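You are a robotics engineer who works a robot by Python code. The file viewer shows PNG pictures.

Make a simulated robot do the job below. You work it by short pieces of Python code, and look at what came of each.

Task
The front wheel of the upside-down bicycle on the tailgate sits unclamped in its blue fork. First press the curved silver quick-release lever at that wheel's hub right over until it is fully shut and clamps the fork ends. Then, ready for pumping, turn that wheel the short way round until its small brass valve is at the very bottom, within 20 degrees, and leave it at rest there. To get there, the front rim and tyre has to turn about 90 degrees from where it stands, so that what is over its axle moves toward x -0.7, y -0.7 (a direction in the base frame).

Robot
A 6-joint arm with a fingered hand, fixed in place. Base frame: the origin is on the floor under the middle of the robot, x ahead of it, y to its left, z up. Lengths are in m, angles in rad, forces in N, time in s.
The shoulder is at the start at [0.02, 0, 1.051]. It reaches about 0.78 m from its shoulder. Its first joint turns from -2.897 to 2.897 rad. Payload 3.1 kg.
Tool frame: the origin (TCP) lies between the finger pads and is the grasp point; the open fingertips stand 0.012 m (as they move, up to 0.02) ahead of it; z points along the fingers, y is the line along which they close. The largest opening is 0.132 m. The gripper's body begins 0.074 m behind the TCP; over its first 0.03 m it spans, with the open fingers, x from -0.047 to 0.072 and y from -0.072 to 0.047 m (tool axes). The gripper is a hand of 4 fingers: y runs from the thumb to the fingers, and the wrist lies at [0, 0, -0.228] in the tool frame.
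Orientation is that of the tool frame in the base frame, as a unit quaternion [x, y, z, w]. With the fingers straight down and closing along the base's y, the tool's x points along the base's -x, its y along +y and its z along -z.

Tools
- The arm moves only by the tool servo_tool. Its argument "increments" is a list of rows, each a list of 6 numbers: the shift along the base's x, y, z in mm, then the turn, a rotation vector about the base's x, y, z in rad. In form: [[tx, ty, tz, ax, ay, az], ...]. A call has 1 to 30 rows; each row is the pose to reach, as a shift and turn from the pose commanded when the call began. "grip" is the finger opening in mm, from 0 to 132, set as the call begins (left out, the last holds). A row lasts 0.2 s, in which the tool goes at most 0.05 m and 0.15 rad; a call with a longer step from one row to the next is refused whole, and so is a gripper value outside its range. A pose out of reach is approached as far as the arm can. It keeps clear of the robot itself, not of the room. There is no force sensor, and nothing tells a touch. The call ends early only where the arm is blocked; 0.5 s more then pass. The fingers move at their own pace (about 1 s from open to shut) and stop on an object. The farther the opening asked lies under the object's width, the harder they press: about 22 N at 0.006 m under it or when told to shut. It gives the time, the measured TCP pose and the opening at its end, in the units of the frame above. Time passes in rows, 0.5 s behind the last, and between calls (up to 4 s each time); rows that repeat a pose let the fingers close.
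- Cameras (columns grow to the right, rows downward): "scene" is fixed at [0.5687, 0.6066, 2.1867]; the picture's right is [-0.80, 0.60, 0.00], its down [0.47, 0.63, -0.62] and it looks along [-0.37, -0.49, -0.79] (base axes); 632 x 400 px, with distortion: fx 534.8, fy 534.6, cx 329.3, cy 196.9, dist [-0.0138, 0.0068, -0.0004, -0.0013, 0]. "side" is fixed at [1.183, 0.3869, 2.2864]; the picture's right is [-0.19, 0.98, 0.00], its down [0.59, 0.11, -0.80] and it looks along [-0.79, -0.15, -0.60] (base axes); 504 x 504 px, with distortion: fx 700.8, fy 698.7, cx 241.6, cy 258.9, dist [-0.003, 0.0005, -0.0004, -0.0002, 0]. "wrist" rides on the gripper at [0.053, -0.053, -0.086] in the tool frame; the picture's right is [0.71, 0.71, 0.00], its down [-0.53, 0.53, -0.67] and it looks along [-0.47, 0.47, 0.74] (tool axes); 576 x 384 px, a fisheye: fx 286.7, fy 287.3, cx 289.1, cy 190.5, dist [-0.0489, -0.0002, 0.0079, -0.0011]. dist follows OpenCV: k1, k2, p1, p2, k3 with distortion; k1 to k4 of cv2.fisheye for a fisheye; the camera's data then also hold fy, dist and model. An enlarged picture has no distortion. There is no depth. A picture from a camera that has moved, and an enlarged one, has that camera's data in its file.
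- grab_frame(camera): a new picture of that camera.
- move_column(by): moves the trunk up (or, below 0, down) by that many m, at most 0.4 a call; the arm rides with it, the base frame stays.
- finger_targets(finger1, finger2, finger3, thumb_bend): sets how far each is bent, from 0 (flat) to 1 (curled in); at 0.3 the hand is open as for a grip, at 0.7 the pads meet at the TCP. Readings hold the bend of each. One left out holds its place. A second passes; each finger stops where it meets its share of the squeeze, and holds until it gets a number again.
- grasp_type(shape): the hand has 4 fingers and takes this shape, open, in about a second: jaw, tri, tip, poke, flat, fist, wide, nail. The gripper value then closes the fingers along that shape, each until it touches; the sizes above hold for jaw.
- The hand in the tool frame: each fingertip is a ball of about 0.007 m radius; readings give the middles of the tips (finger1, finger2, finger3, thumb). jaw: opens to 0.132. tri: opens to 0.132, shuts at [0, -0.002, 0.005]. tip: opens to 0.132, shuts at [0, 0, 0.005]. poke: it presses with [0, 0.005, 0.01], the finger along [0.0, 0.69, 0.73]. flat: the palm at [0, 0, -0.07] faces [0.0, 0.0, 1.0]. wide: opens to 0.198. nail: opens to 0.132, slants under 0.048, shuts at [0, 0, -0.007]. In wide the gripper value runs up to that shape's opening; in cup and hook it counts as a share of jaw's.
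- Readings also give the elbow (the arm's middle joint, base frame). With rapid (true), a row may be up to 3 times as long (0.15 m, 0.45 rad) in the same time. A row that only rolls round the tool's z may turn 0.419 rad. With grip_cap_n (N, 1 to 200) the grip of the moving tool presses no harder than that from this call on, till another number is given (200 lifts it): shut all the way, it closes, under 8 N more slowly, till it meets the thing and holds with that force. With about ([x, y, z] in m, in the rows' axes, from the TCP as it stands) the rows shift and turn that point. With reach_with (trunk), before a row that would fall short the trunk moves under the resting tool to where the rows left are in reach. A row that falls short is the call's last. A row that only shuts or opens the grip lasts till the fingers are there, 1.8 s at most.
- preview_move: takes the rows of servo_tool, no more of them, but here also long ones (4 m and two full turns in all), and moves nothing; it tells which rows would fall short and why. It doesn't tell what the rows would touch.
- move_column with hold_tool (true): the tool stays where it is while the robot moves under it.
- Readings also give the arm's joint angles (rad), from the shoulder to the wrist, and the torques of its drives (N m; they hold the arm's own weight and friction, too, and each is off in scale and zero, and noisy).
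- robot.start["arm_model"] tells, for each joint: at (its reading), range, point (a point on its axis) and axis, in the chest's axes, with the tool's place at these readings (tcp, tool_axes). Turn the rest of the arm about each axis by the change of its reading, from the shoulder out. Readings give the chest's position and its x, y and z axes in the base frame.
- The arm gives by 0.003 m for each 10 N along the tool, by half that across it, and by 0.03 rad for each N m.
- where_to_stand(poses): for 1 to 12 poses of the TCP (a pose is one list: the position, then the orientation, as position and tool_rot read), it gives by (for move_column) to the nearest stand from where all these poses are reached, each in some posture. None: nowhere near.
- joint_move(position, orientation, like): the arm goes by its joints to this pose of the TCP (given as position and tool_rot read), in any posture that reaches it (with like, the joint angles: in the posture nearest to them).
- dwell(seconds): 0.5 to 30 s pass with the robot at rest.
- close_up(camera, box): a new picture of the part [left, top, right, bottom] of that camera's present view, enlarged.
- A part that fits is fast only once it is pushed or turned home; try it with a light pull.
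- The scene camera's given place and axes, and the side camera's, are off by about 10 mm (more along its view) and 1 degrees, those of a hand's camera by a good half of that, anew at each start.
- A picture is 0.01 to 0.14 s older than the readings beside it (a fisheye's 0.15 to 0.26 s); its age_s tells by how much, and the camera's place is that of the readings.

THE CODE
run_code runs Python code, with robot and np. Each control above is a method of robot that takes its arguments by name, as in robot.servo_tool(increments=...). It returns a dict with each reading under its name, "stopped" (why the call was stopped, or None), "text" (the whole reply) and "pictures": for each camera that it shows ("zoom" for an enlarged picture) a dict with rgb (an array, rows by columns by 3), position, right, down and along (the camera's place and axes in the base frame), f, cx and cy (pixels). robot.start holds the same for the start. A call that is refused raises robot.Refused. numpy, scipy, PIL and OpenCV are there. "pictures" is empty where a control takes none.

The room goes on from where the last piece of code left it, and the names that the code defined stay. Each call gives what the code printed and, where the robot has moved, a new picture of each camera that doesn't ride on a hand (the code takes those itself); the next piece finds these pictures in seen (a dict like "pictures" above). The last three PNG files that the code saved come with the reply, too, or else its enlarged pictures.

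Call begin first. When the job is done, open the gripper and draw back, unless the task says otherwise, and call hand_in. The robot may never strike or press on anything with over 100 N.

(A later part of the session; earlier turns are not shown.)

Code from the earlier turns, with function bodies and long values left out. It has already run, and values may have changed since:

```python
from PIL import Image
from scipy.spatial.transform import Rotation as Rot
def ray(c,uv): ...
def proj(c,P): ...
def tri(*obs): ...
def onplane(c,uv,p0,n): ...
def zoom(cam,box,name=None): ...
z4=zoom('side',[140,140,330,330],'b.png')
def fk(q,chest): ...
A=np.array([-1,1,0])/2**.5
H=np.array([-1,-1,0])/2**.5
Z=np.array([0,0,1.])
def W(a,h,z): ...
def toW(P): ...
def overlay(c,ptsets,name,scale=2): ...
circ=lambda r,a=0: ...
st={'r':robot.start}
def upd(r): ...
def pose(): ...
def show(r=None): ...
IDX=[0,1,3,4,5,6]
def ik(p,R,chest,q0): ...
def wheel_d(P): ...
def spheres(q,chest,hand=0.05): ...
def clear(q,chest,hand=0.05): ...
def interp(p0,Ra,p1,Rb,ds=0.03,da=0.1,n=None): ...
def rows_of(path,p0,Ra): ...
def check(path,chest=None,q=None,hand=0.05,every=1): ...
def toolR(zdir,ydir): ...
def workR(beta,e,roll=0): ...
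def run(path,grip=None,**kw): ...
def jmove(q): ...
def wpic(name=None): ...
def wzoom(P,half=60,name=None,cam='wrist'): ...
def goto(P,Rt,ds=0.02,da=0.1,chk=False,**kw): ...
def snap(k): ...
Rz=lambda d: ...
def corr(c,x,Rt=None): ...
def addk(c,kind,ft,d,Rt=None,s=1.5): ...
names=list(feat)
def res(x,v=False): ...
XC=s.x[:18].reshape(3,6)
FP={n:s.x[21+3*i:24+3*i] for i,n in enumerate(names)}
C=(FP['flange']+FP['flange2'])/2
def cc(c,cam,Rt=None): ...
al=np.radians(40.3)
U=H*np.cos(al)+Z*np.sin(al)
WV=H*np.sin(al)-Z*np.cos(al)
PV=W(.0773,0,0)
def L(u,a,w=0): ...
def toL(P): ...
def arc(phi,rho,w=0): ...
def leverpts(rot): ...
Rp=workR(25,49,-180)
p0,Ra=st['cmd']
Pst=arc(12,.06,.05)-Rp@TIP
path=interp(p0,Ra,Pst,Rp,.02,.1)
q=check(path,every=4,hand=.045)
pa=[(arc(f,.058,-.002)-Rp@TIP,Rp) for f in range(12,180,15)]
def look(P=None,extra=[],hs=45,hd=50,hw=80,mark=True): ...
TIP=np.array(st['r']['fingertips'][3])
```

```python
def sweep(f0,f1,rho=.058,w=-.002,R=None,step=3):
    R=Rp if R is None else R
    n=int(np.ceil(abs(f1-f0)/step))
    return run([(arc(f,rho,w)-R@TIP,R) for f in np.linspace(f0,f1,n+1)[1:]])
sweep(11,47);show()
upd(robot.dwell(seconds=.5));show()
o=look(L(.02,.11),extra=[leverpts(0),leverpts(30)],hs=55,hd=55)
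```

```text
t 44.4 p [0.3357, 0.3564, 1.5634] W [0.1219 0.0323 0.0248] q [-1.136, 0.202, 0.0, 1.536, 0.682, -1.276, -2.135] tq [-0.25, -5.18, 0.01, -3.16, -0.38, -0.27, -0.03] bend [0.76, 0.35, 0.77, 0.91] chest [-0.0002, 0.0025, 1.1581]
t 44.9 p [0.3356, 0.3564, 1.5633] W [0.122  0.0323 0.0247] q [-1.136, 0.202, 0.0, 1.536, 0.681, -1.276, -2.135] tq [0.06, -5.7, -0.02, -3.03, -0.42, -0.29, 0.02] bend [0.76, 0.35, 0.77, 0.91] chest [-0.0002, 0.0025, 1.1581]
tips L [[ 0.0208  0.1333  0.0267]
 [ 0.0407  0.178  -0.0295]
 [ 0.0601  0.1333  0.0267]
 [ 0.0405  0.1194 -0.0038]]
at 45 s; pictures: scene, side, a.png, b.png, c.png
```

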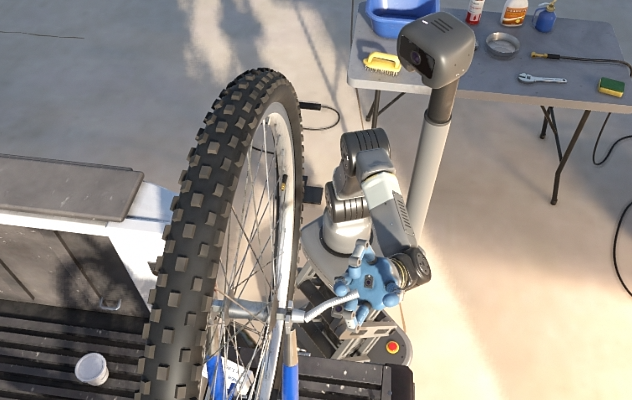

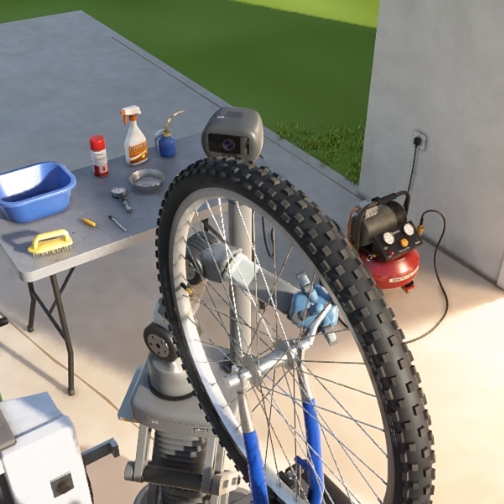

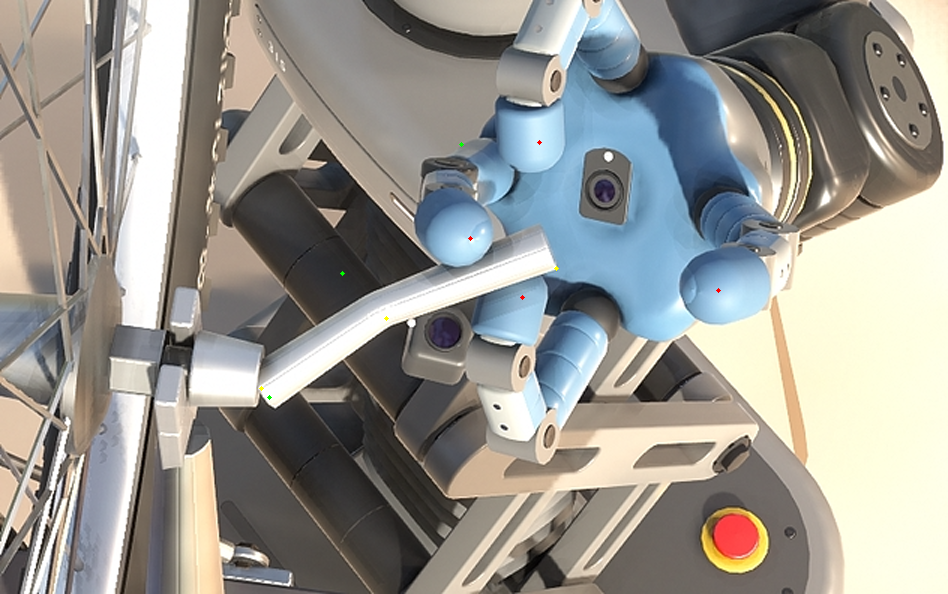

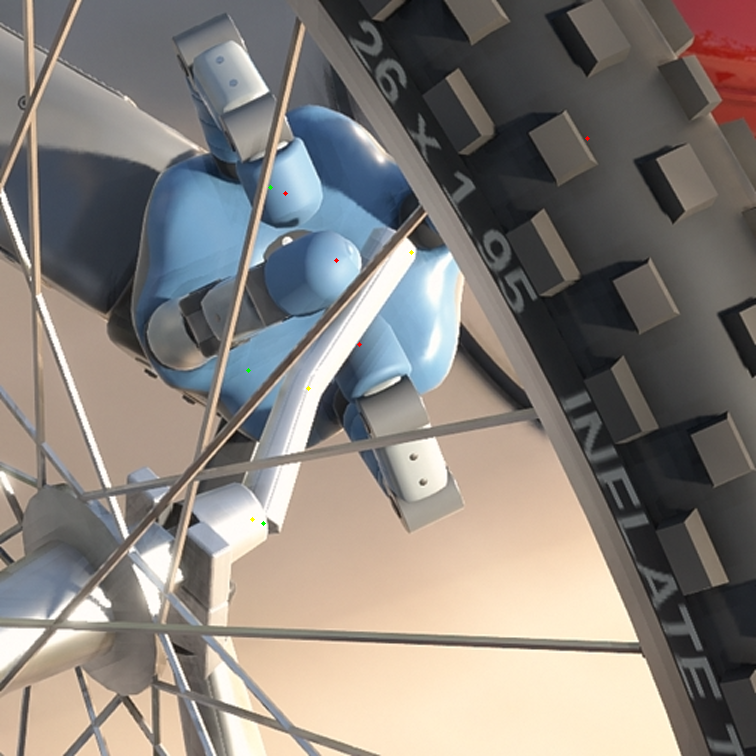

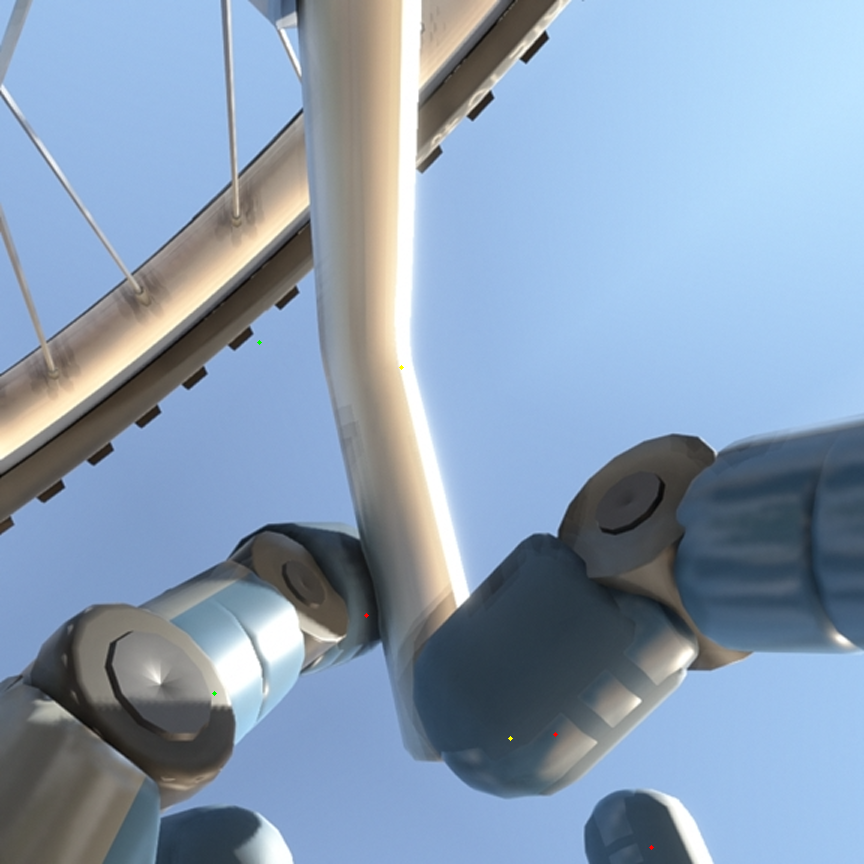

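```python
P,e=tri((o['scene'],(548/1.5,247/1.5)),(o['side'],(391/1.5,238/1.5)));print('tip',toL(P),e, toL(onplane(o['scene'],(548/1.5,247/1.5),C,WV)),toL(onplane(o['scene'],(268/1.5,399/1.5),C,WV)))
ims=[]
for i in range(3):
    z=zoom('side',[140,140,330,330]);ims.append(z['rgb']);upd(robot.dwell(seconds=2))
Image.fromarray(np.vstack([np.hstack([z4['rgb'],ims[0]]),np.hstack(ims[1:])])).save('a.png')
```

```text
tip [0.0394 0.1383 0.0015] [0.0001 0.0001] [0.0396 0.1384 0.    ] [-0.0053  0.0748  0.    ]
at 51 s; pictures: scene, side, a.png
```

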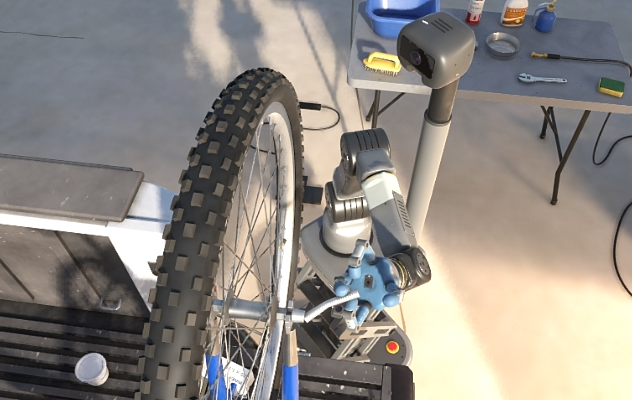

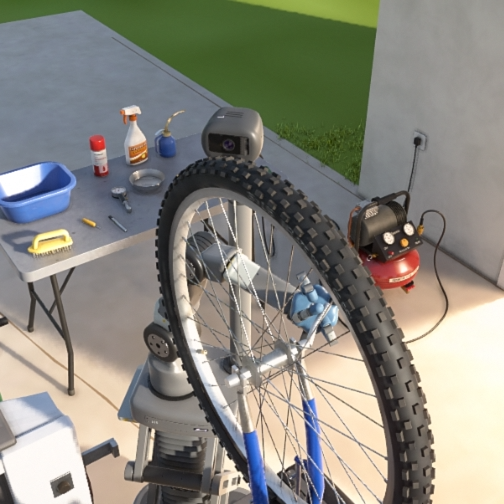

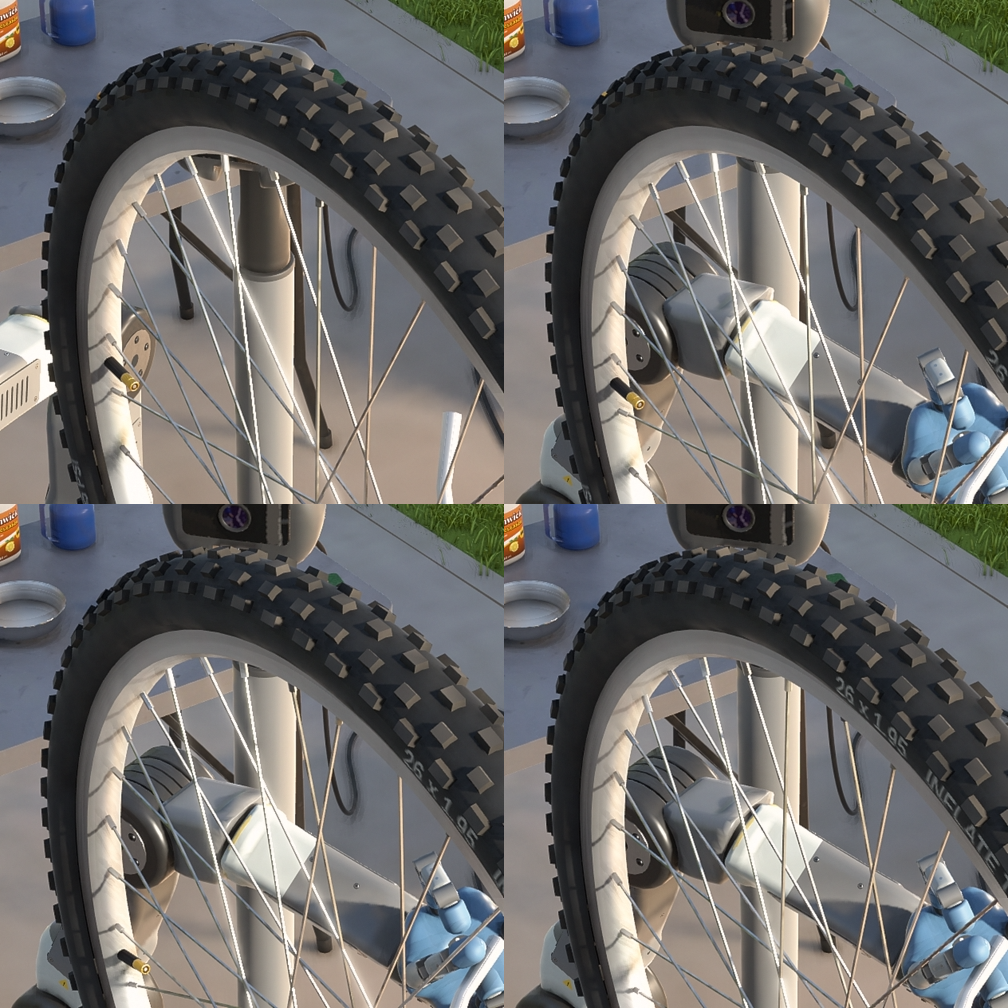

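```python
zc=cc(z,'side')
def ang(c,uv,a=0):
    w=toW(onplane(c,uv,W(a,0,0),A));return round(np.degrees(np.arctan2(-w[2],w[1])),1),round(np.hypot(w[1],w[2]),3)
print('valve',ang(zc,(133,386)),ang(zc,(638-504,404)),ang(zc,(146,968-504)))
print('26 text',[ang(zc,uv,-.02) for uv in [(493,357),(411,257),(342,183)]])
zn=zoom('side',[140,140,330,330],'a.png')
zn2=zoom('side',[150,270,290,410],'b.png')
zn3=zoom('scene',[220,150,380,300],'c.png')
print(robot.grab_frame(camera='side')['text'])
```

```text
valve (np.float64(0.9), np.float64(0.224)) (np.float64(4.7), np.float64(0.225)) (np.float64(16.2), np.float64(0.222))
26 text [(np.float64(-116.7), np.float64(0.287)), (np.float64(-104.5), np.float64(0.284)), (np.float64(-93.9), np.float64(0.287))]
taken
at 51 s; pictures: a.png, b.png, c.png
```

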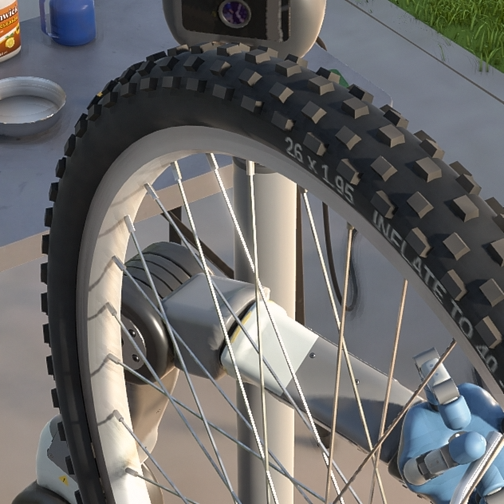

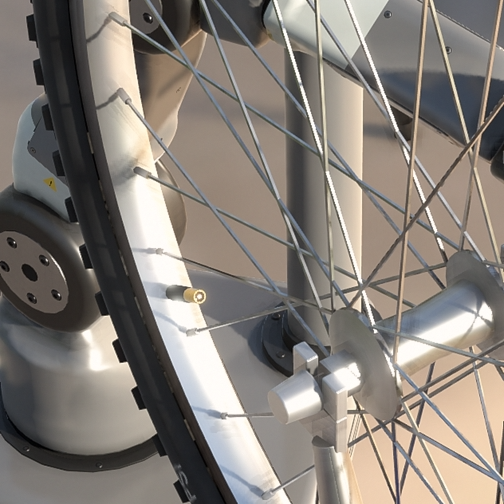

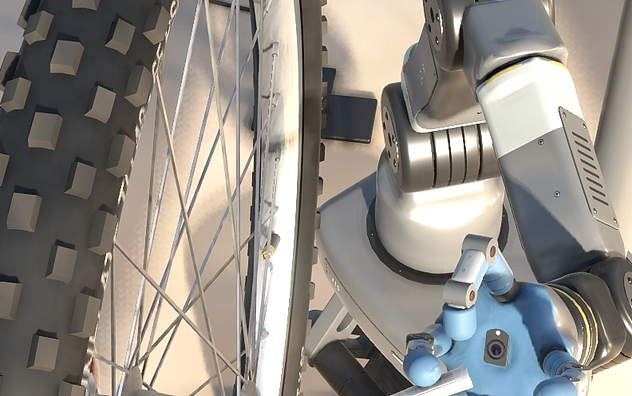

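```python
print('valve',ang(cc(zn2,'side'),(200,297)),'26',ang(cc(zn,'side'),(294,152),-.02))
sweep(47,110,step=4.5);show()
o=look(L(-.02,.11),extra=[leverpts(0),leverpts(90)],hs=55,hd=55)
zv=zoom('side',[150,290,310,450],'c.png')
```

```text
valve (np.float64(35.0), np.float64(0.223)) 26 (np.float64(-86.2), np.float64(0.284))
t 54.6 p [0.361, 0.3973, 1.5258] W [ 0.1329 -0.0145 -0.0128] q [-1.126, 0.391, 0.0, 1.408, 0.667, -1.318, -2.086] tq [0.08, -7.07, 0.09, -2.98, -0.36, -0.36, 0.01] bend [0.76, 0.35, 0.77, 0.91] chest [0.0009, 0.0014, 1.1573]
tips L [[-0.0392  0.1442  0.025 ]
 [-0.0193  0.1889 -0.0312]
 [ 0.0001  0.1443  0.025 ]
 [-0.0196  0.1309 -0.0041]]
at 55 s; pictures: scene, side, a.png, b.png, c.png
```

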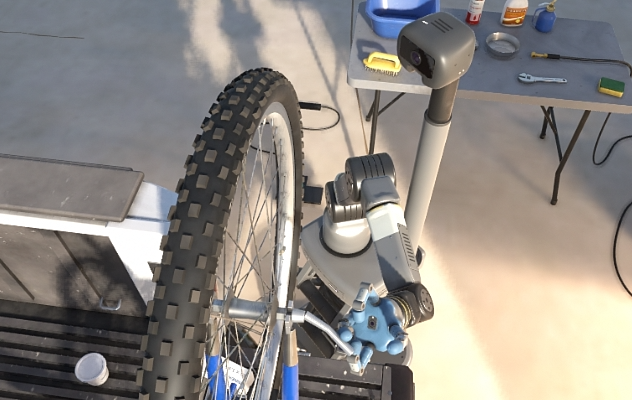

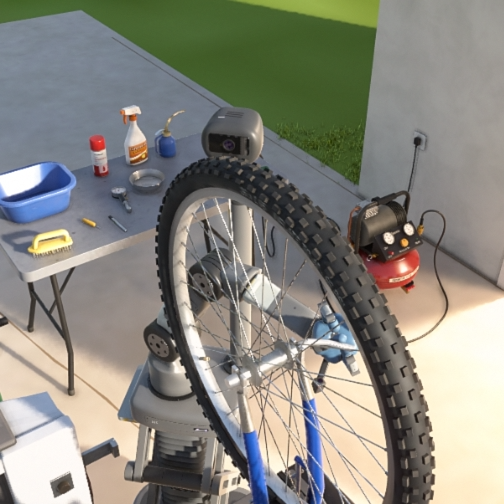

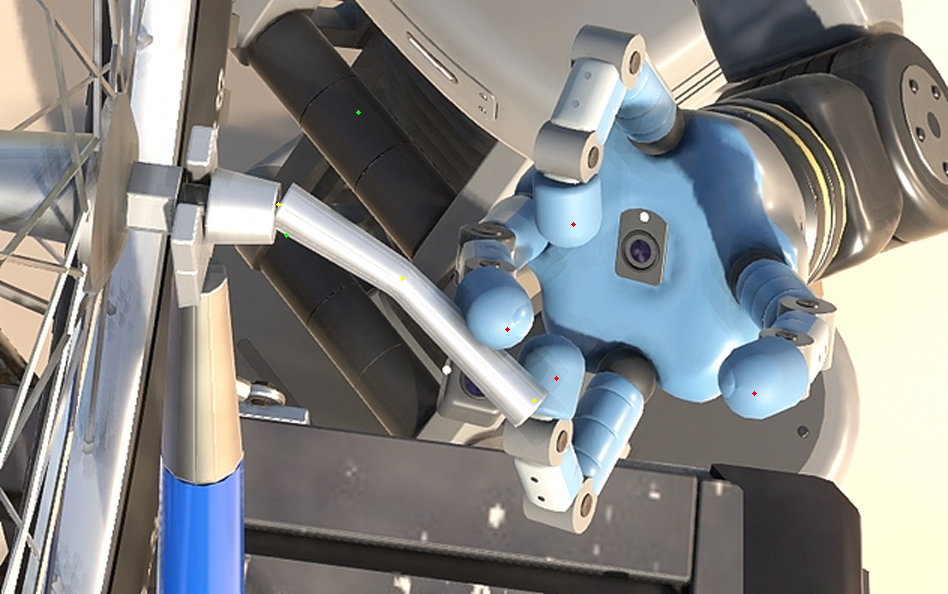

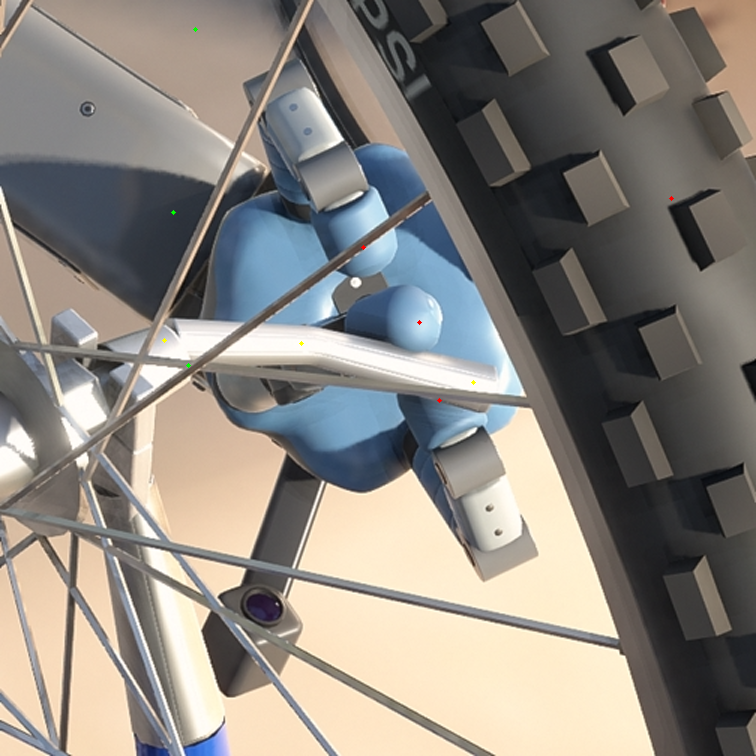

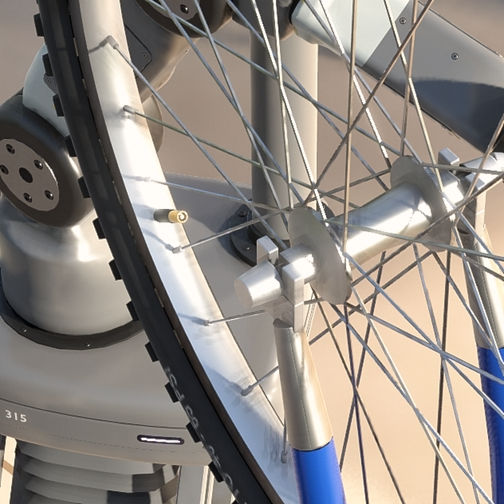

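```python
print('valve',ang(cc(zv,'side'),(183,216)))
print('tip',toL(onplane(o['scene'],(530/1.5,407/1.5),C,WV)),'base',toL(onplane(o['scene'],(285/1.5,197/1.5),C,WV)))
path=[]
for t in np.linspace(0,1,13)[1:]:
    R=workR(25+13*t,49,-180);path.append((arc(110+30*t,.059,-.002)-R@TIP,R))
check(path,every=4,hand=.04)
pv=robot.preview_move(increments=rows_of(path,*st['cmd']));print(pv['text'])
if 'every row' in pv['text']:
    run(path);show();Rp=path[-1][1]
    print('err',toL(pose()[0])-toL(st['cmd'][0]),st['r']['fingertips'])
    o=look(L(-.03,.10),extra=[leverpts(0),leverpts(120)],hs=55,hd=55)
    zv=zoom('side',[150,290,310,450],'c.png')
```

```text
valve (np.float64(38.0), np.float64(0.222))
tip [-0.0392  0.1384 -0.    ] base [0.0046 0.0739 0.    ]
0 [0.361 0.399 1.521] [-1.13  0.42  0.    1.38  0.69 -1.33 -2.1 ] 0.0 (np.float64(0.053), 'cam')
4 [0.369 0.401 1.516] [-1.15  0.48  0.    1.28  0.76 -1.35 -2.15] 0.0 (np.float64(0.052), 'hand')
8 [0.378 0.401 1.511] [-1.16  0.55  0.    1.17  0.84 -1.37 -2.2 ] 0.0 (np.float64(0.048), 'hand')
11 [0.385 0.401 1.507] [-1.16  0.59  0.    1.08  0.89 -1.38 -2.24] 0.0 (np.float64(0.044), 'hand')
every row is in reach
fingertips at the last pose, as now bent (base frame): [[0.373, 0.412, 1.48], [0.371, 0.453, 1.542], [0.353, 0.391, 1.505], [0.388, 0.399, 1.512]]
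t 57.4 p [0.3839, 0.3989, 1.5088] W [ 0.1179 -0.0319 -0.0298] q [-1.157, 0.569, 0.0, 1.112, 0.885, -1.372, -2.234] tq [0.22, -8.17, -0.06, -2.78, -0.56, -0.18, 0.06] bend [0.76, 0.35, 0.77, 0.91] chest [0.001, 0.0015, 1.1573]
err [ 0.0025 -0.0006  0.    ] [[0.0201, -0.0001, -0.0269], [-0.0004, 0.0641, 0.0049], [-0.0192, -0.0002, -0.0273], [0.0001, 0.0001, 0.0049]]
tips L [[-0.0634  0.1343  0.0237]
 [-0.0437  0.1656 -0.041 ]
 [-0.0241  0.1344  0.0236]
 [-0.0438  0.115  -0.0018]]
at 57 s; pictures: scene, side, a.png, b.png, c.png
```

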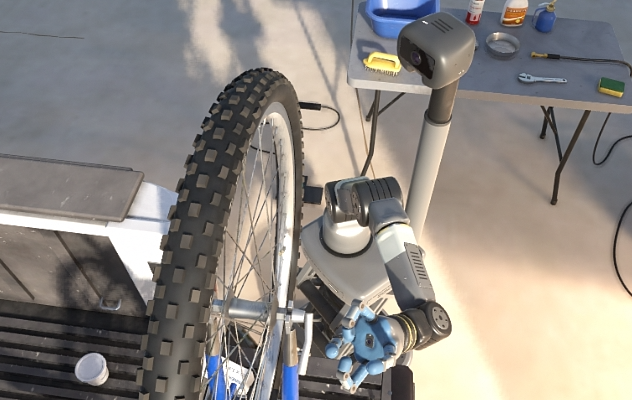

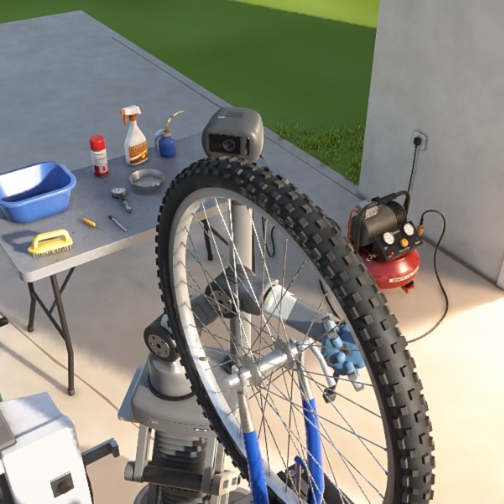

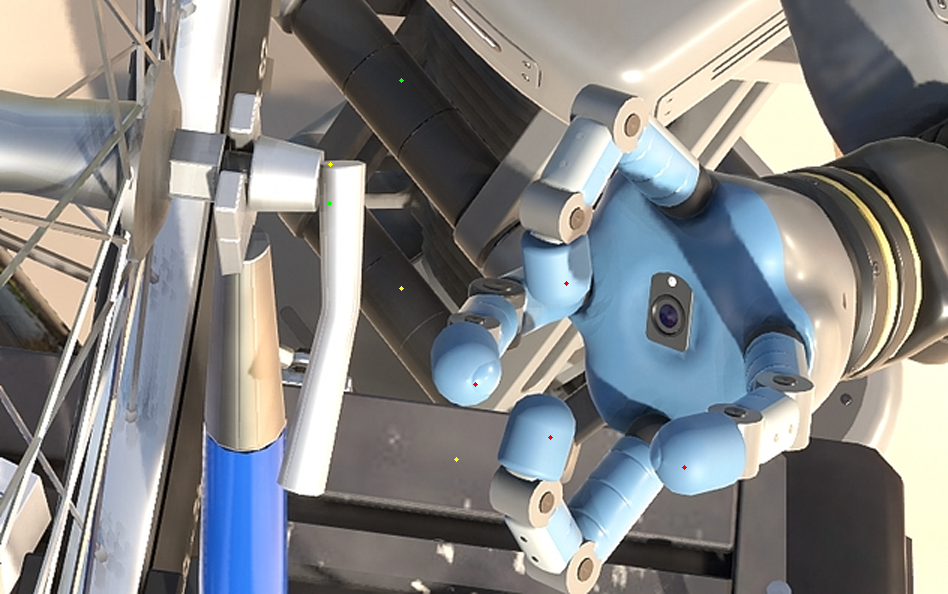

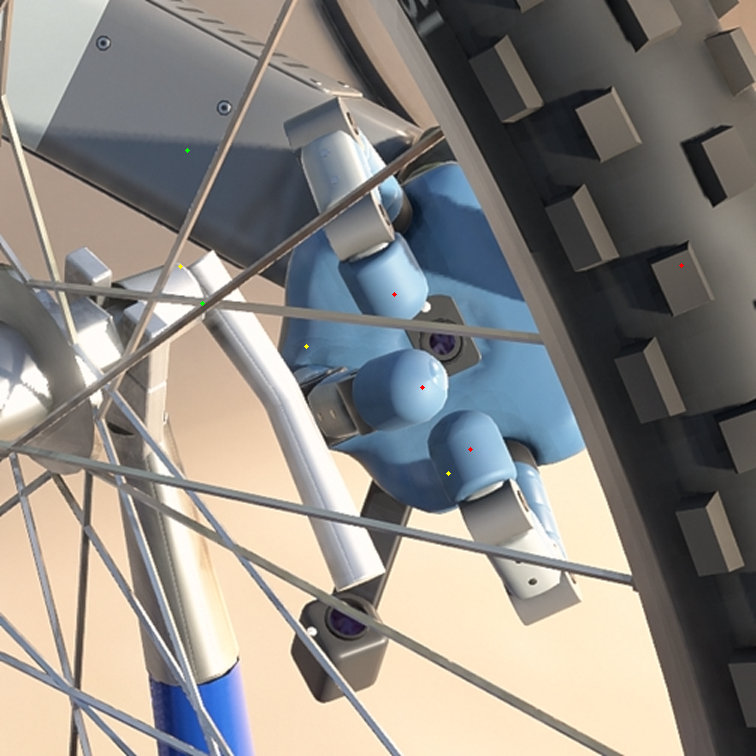

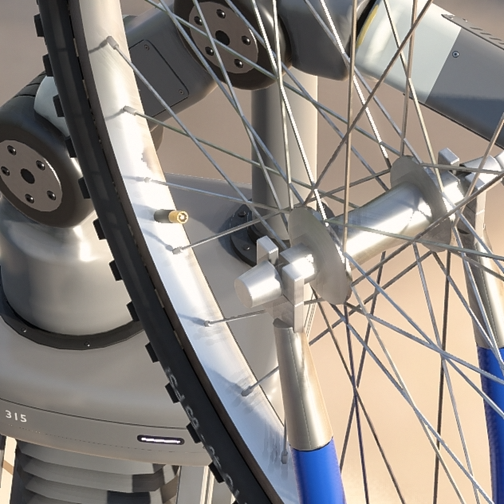

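```python
def levang(P): l=toL(P);return np.degrees(np.arctan2(l[1]-.0773,l[0]))%360
P=onplane(o['scene'],(301/1.5,490/1.5),C,WV);print('tip',toL(P),levang(P),levang(FP['tip']),tri((o['scene'],(301/1.5,490/1.5)),(o['side'],(360/1.5,583/1.5))))
rot=levang(P)-levang(FP['tip']);print(rot,toL(leverpts(rot)))
ch=np.array(st['r']['chest position'])
for dz in (0,.08):
  for b,e in [(38,49),(46,49),(46,35),(52,35)]:
    R=workR(b,e,-180)
    for a in (.105,.08):
        q,err=ik(L(-.06,a,0)-R@TIP,R,ch+[0,0,dz],st['r']['joint angles']);print(dz,b,e,a,np.round(q,2),round(err,4),clear(q,ch+[0,0,dz],.04))
```

```text
tip [-0.0759  0.0754  0.    ] 181.40517442200175 31.217032318241728 (array([0.4334, 0.3893, 1.4945]), array([0.0005, 0.0005]))
150.18814210376001 [[ 0.0055  0.0769  0.0007]
 [-0.0294  0.0802  0.0018]
 [-0.0724  0.0755  0.0003]]
0 38 49 0.105 [-1.13  0.62  0.    1.08  0.88 -1.37 -2.21] 0.0 (np.float64(0.03), 'hand')
0 38 49 0.08 [-1.08  0.58  0.    1.14  0.86 -1.35 -2.15] 0.0 (np.float64(0.006), 'hand')
0 46 49 0.105 [-1.17  0.75  0.    0.79  1.02 -1.4  -2.38] 0.0 (np.float64(0.035), 'hand')
0 46 49 0.08 [-1.12  0.7   0.    0.89  1.   -1.38 -2.31] 0.0 (np.float64(0.011), 'hand')
0 46 35 0.105 [-1.19  0.63  0.    0.9   1.16 -1.31 -2.61] 0.0 (np.float64(0.038), 'hand')
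0 46 35 0.08 [-1.14  0.58  0.    0.99  1.14 -1.28 -2.55] 0.0 (np.float64(0.014), 'hand')
0 52 35 0.105 [-1.21  0.8   0.    0.55  1.24 -1.36 -2.79] 0.0 (np.float64(0.041), 'hand')
0 52 35 0.08 [-1.16  0.71  0.    0.71  1.23 -1.34 -2.71] 0.0 (np.float64(0.017), 'hand')
0.08 38 49 0.105 [-1.13  0.67  0.    1.29  0.85 -1.54 -2.  ] 0.0 (np.float64(0.03), 'hand')
0.08 38 49 0.08 [-1.08  0.64  0.    1.35  0.83 -1.52 -1.96] 0.0 (np.float64(0.006), 'hand')
0.08 46 49 0.105 [-1.17  0.75  0.    1.09  0.99 -1.56 -2.13] 0.0 (np.float64(0.035), 'hand')
0.08 46 49 0.08 [-1.12  0.71  0.    1.16  0.98 -1.54 -2.08] 0.0 (np.float64(0.011), 'hand')
0.08 46 35 0.105 [-1.19  0.62  0.    1.21  1.1  -1.44 -2.33] 0.0 (np.float64(0.038), 'hand')
0.08 46 35 0.08 [-1.14  0.58  0.    1.27  1.08 -1.41 -2.28] 0.0 (np.float64(0.014), 'hand')
0.08 52 35 0.105 [-1.21  0.71  0.    1.01  1.19 -1.49 -2.44] 0.0 (np.float64(0.041), 'hand')
0.08 52 35 0.08 [-1.16  0.66  0.    1.09  1.18 -1.46 -2.39] 0.0 (np.float64(0.017), 'hand')
at 57 s; pictures: none, as the robot has not moved
```

```python
Rp=workR(45,45,-180)
goto(L(-.062,.100,0)-Rp@TIP,Rp,ds=.008,da=.04);show()
def rep():
    p,R=pose();ft=np.array(st['r']['fingertips'])@R.T+p
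    print('cmd tip',toL(st['cmd'][0]+st['cmd'][1]@TIP),'tip',toL(ft[3]),st['r']['fingertips'][3],st['r']['bend'],st['r']['joint torques'])
rep()
zb=cc(zoom('scene',[265,290,375,390]),'scene');ims=[zb['rgb']]
for a in (.090,.086,.083):
    goto(L(-.062,a,0)-Rp@TIP,Rp,ds=.002);upd(robot.dwell(seconds=.5));rep()
    ims.append(zoom('scene',[265,290,375,390])['rgb'])
Image.fromarray(np.vstack([np.hstack(ims[:2]),np.hstack(ims[2:])])).save('a.png')
zd=wzoom(L(-.03,.09),50,'b.png',cam='side')
```

```text
t 58.7 p [0.4036, 0.397, 1.4965] W [ 0.1026 -0.0445 -0.0421] q [-1.157, 0.668, 0.0, 0.909, 1.033, -1.363, -2.391] tq [0.24, -8.56, -0.04, -2.75, -0.52, -0.03, 0.05] bend [0.76, 0.35, 0.77, 0.91] chest [0.001, 0.0017, 1.1573]
cmd tip [-0.062  0.1    0.   ] tip [-0.0616  0.0992 -0.0001] [0.0001, 0.0001, 0.0049] [0.76, 0.35, 0.77, 0.91] [0.24, -8.56, -0.04, -2.75, -0.52, -0.03, 0.05]
cmd tip [-0.062  0.09   0.   ] tip [-0.0612  0.0908 -0.0005] [0.0001, 0.0001, 0.0049] [0.76, 0.35, 0.77, 0.91] [0.08, -8.3, -0.03, -2.93, -0.58, -0.14, 0.03]
cmd tip [-0.062  0.086  0.   ] tip [-0.0608  0.0887 -0.0013] [-0.0005, 0.0023, 0.004] [0.76, 0.35, 0.77, 0.92] [0.88, -8.31, 0.04, -3.04, -0.44, -0.35, 0.02]
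cmd tip [-0.062  0.083  0.   ] tip [-0.061   0.088  -0.0009] [-0.0007, 0.0027, 0.0029] [0.76, 0.35, 0.77, 0.92] [1.36, -9.1, -0.03, -3.4, -0.56, -0.43, 0.02]
at 64 s; pictures: scene, side, a.png, b.png
```

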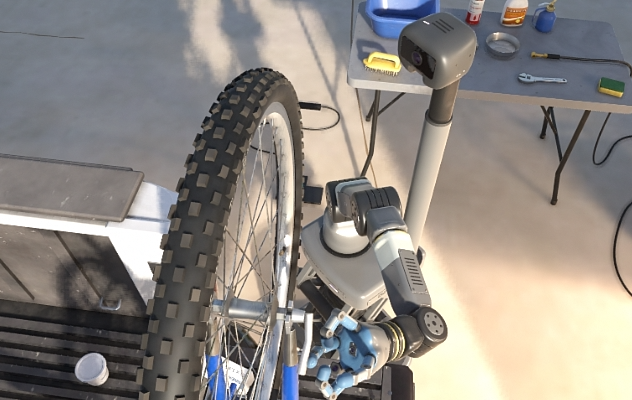

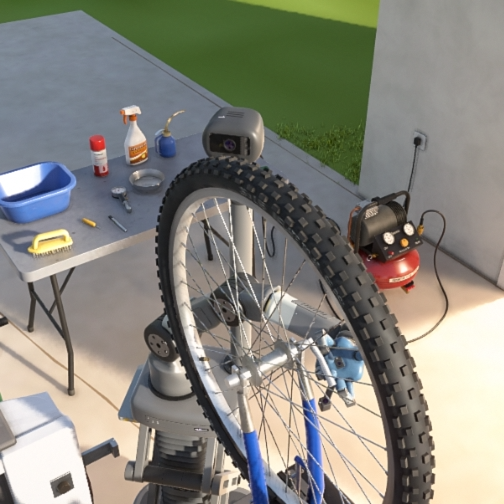

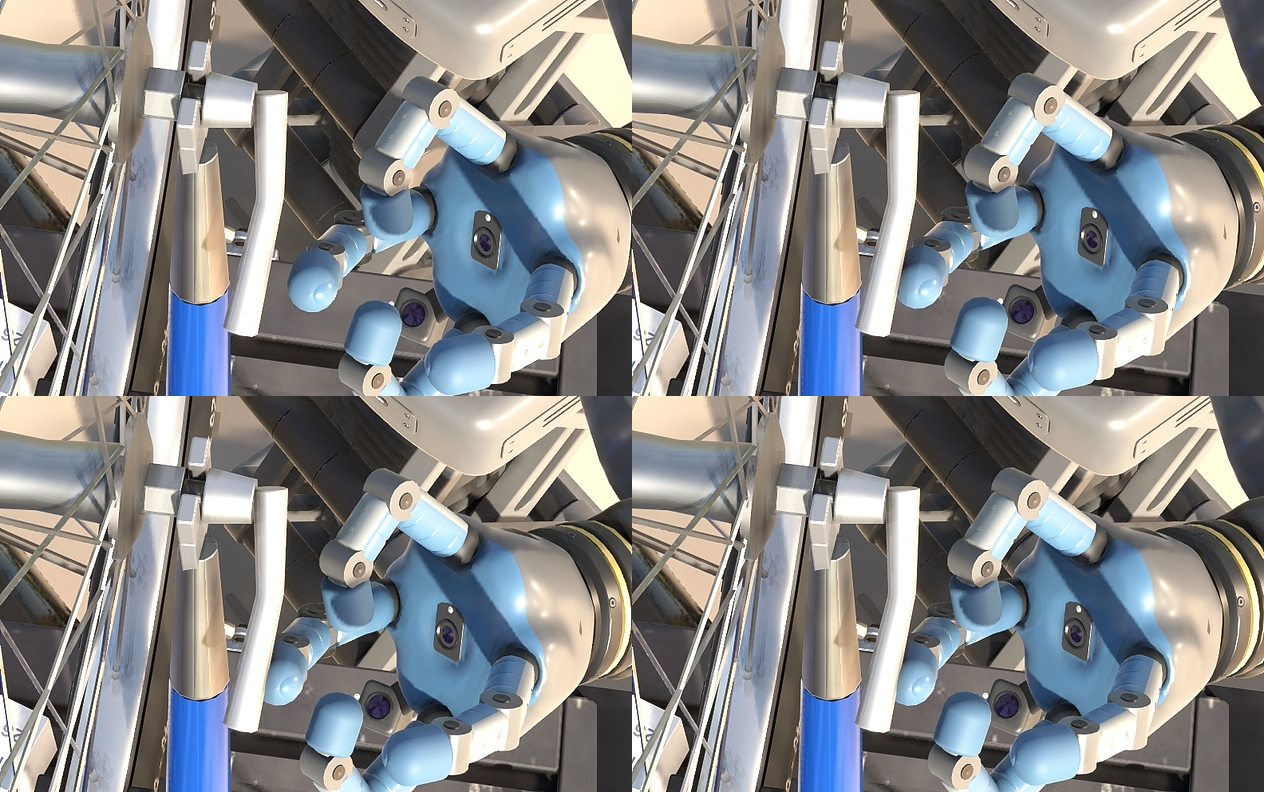

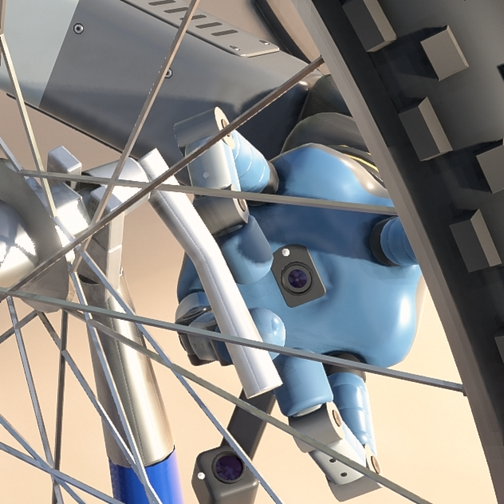

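```python
goto(L(-.062,.115,0.012)-Rp@TIP,Rp,ds=.008);show()
r=upd(robot.move_column(by=0.07,hold_tool=True));st['cmd']=None;show()
upd(robot.grasp_type(shape='flat'))
LV=L(-.060,.0768,0)
for roll in (-135,-225):
    R=workR(52,42,roll)
    for d in (.05,.016,.005):
        p=LV-R[:,2]*d
        q,err=ik(p,R,np.array(st['r']['chest position']),st['r']['joint angles']);print(roll,d,np.round(q,2),round(err,4),clear(q,np.array(st['r']['chest position']),.044),toL(p+R@[.053,-.053,-.086]))
R=workR(52,42,-135)
print(robot.preview_move(increments=rows_of([(LV-R[:,2]*d,R) for d in (.05,.016,.005)],*pose()))['text'])
```

```text
t 64.9 p [0.3875, 0.4028, 1.4875] W [ 0.1181 -0.0372 -0.0511] q [-1.192, 0.656, 0.0, 0.963, 1.031, -1.414, -2.372] tq [0.18, -8.46, -0.02, -2.96, -0.6, -0.12, 0.03] bend [0.76, 0.35, 0.77, 0.91] chest [-0.0003, 0.0026, 1.158]
t 66.6 p [0.3871, 0.4014, 1.4863] W [ 0.1174 -0.0359 -0.0523] q [-1.192, 0.67, 0.0, 1.203, 1.011, -1.548, -2.154] tq [0.06, -8.57, -0.01, -3.03, -0.51, -0.2, -0.03] bend [0.76, 0.35, 0.77, 0.91] chest [0.0006, 0.0021, 1.2281]
-135 0.05 [-1.23  0.69  0.    1.13  1.14 -1.6  -1.48] 0.0 (np.float64(0.047), 'hand') [-0.1231  0.184   0.093 ]
-135 0.016 [-1.16  0.7   0.    1.06  1.13 -1.52 -1.5 ] 0.0 (np.float64(0.018), 'hand') [-0.1259  0.1572  0.0723]
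-135 0.005 [-1.14  0.71  0.    1.03  1.12 -1.49 -1.52] 0.0 (np.float64(0.009), 'hand') [-0.1268  0.1485  0.0656]
-225 0.05 [-1.22  0.67  0.    1.18  1.13 -1.6  -3.  ] 0.0057 (np.float64(0.045), 'hand') [-0.0409  0.1378  0.1415]
-225 0.016 [-1.16  0.67  0.    1.14  1.1  -1.52 -3.  ] 0.0086 (np.float64(0.015), 'hand') [-0.0437  0.111   0.1208]
-225 0.005 [-1.13  0.67  0.    1.13  1.09 -1.49 -3.  ] 0.0097 (np.float64(0.006), 'hand') [-0.0446  0.1024  0.1141]
every row is in reach
fingertips at the last pose, as now bent (base frame): [[0.435, 0.396, 1.501], [0.42, 0.385, 1.529], [0.423, 0.359, 1.507], [0.405, 0.388, 1.516]]
at 68 s; pictures: scene, side
```

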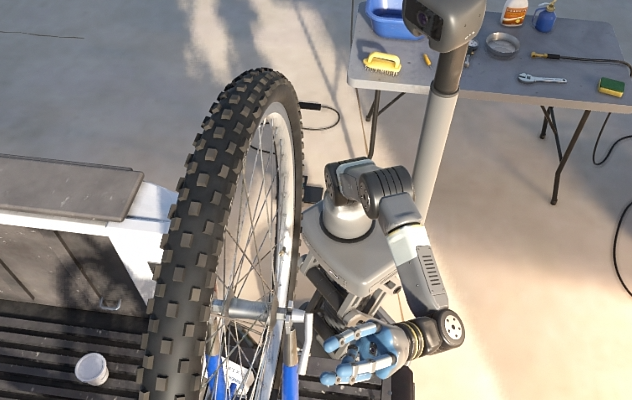

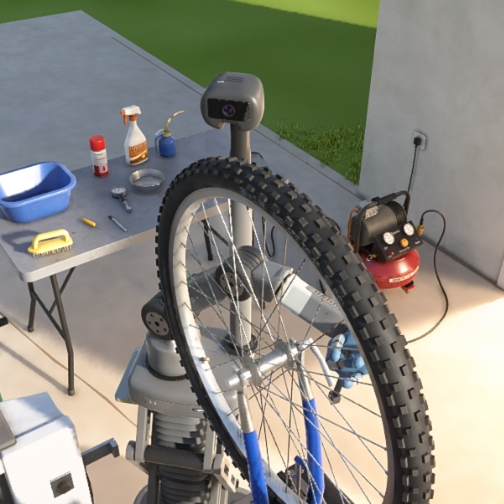

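```python
goto(L(-.03,.155,.05),workR(25,42,-135),chk=True);show()
upd(robot.grasp_type(shape='jaw'))
p0,Ra=st['cmd'];run([(p0,Ra)]*3,grip=0);upd(robot.dwell(seconds=.5));print(st['r']['fingertips'],st['r']['bend'])
Rq=workR(50,42,-135)
LV=L(-.058,.077,0)
goto(LV-Rq[:,2]*.035,Rq,ds=.012,da=.06,chk=True);show()
upd(robot.dwell(seconds=.5))
o=look(L(-.04,.09),extra=[leverpts(150)],hs=50,hd=50)
```

```text
0 [0.381 0.402 1.487] [-1.2   0.63  0.    1.28  0.99 -1.54 -2.04] 0.0 (np.float64(0.039), 'hand')
8 [0.328 0.396 1.481] [-1.21  0.4   0.    1.78  0.73 -1.56 -1.18] 0.0 (np.float64(0.078), 'hand')
t 69.7 p [0.3283, 0.3963, 1.4831] W [ 0.1553  0.0093 -0.0555] q [-1.218, 0.386, 0.0, 1.784, 0.733, -1.553, -1.185] tq [0.36, -6.13, 0.03, -3.01, -0.46, -0.59, 0.05] bend [0.59, 0.54, 0.59, 0.78] chest [0.0003, 0.0017, 1.228]
[[0.0067, 0.0003, 0.0067], [-0.0002, 0.0072, 0.0069], [-0.0069, 0.0004, 0.0076], [0.0003, -0.0371, 0.0052]] [0.69, 0.68, 0.69, 0.51]
0 [0.336 0.395 1.482] [-1.22  0.42  0.    1.72  0.78 -1.56 -1.2 ] 0.0 (np.float64(0.072), 'hand')
7 [0.391 0.386 1.486] [-1.19  0.66  0.    1.18  1.1  -1.55 -1.45] 0.0 (np.float64(0.027), 'hand')
t 80.2 p [0.3895, 0.3851, 1.4871] W [ 0.1042 -0.0261 -0.0515] q [-1.197, 0.641, 0.0, 1.19, 1.108, -1.553, -1.454] tq [-0.02, -7.81, 0.02, -3.05, -0.6, -0.31, 0.02] bend [0.7, 0.7, 0.7, 0.7] chest [0.0006, 0.002, 1.228]
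tips L [[-0.0585  0.1016  0.016 ]
 [-0.0502  0.1015  0.0141]
 [-0.0505  0.0976  0.0207]
 [-0.0573  0.0973  0.0222]]
at 81 s; pictures: scene, side, a.png, b.png, c.png
```

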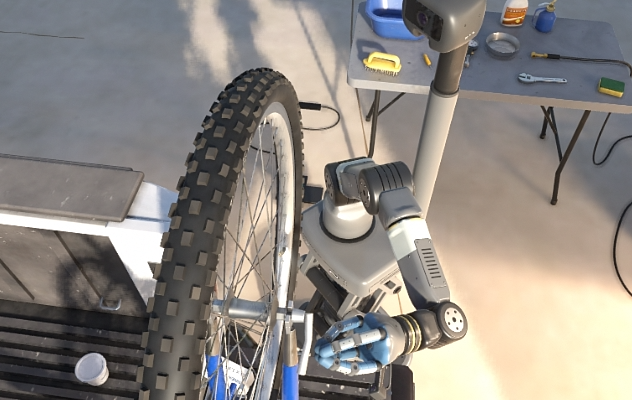

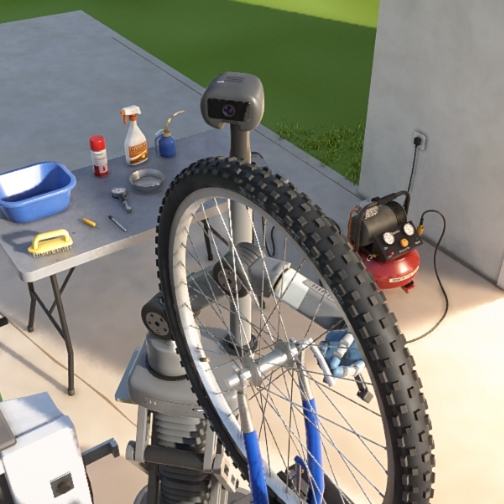

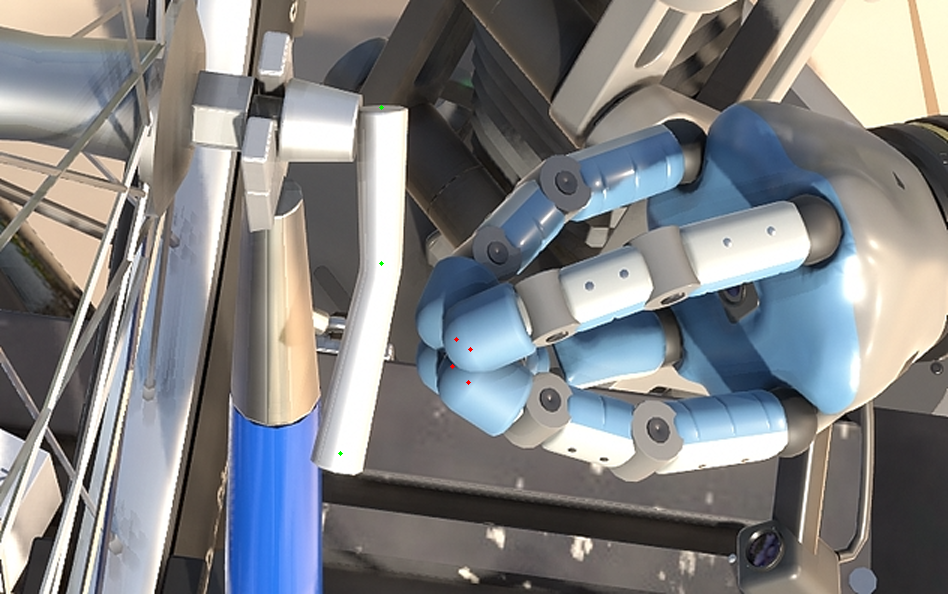

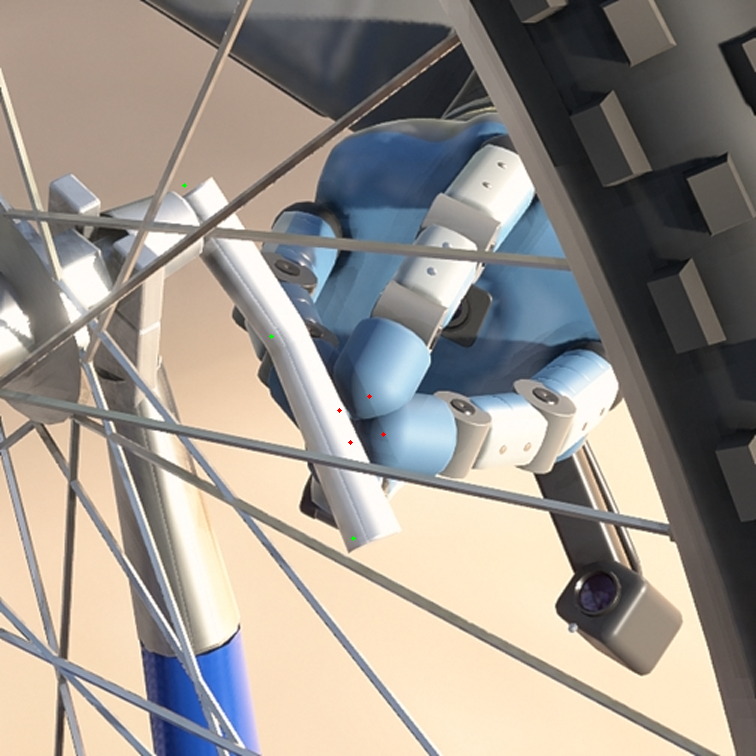

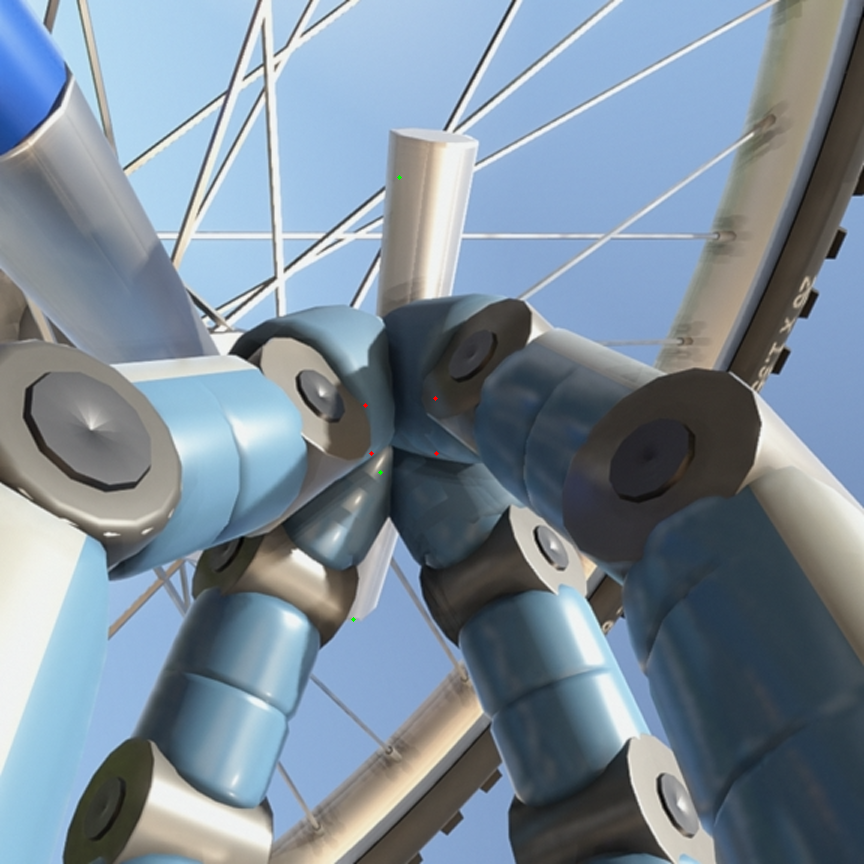

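```python
side=Rq@np.array([.707,.707,0]);print(toL(C+side))
LV2=LV+.003*side-.002*U
def force(tq0):
    q=np.array(st['r']['joint angles']);ch=np.array(st['r']['chest position']);p,_,_=fk(q,ch);J=[]
    for i in IDX:
        q2=q.copy();q2[i]+=1e-4;J.append((fk(q2,ch)[0]-p)/1e-4)
    F=np.linalg.lstsq(np.array(J),(np.array(st['r']['joint torques'])-tq0)[IDX],rcond=None)[0]
    return np.array([F@U,F@A,F@WV])
goto(LV2-Rq[:,2]*.022,Rq,ds=.004);upd(robot.dwell(seconds=.5));tq0=np.array(st['r']['joint torques'])
ims=[zoom('scene',[265,290,375,390])['rgb']]
for d in (.017,.013,.009,.005):
    goto(LV2-Rq[:,2]*d,Rq,ds=.002);upd(robot.dwell(seconds=.5))
    F=force(tq0);print(d,'err',toL(pose()[0])-toL(st['cmd'][0]),'F',F,st['r']['bend'],np.mean(st['r']['fingertips'],0))
    ims.append(zoom('scene',[265,290,375,390])['rgb'])
    if np.linalg.norm(F)>25: break
Image.fromarray(np.vstack([np.hstack([ims[0],ims[2]]),np.hstack(ims[-2:])])).save('a.png')
wzoom(L(-.04,.09),80,'b.png')
```

```text
[-0.1026  0.6427 -0.759 ]
0.017 err [-0.0001  0.0006 -0.0006] F [-0.2775  0.0671 -0.0875] [0.7, 0.7, 0.7, 0.7] [0.0004 0.     0.0062]
0.013 err [0.0005 0.0043 0.0012] F [-0.2403 -2.279  -2.3054] [0.7, 0.7, 0.7, 0.71] [ 0.0004 -0.0001  0.0057]
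0.009 err [0.0015 0.0069 0.0031] F [ 0.8587 -5.0721 -6.3763] [0.7, 0.7, 0.7, 0.71] [ 0.0004 -0.0001  0.0057]
0.005 err [0.0006 0.0114 0.0038] F [ 1.5251 -8.3078 -5.7577] [0.7, 0.7, 0.71, 0.71] [ 0.0004 -0.0003  0.0057]
at 88 s; pictures: scene, side, a.png, b.png
```

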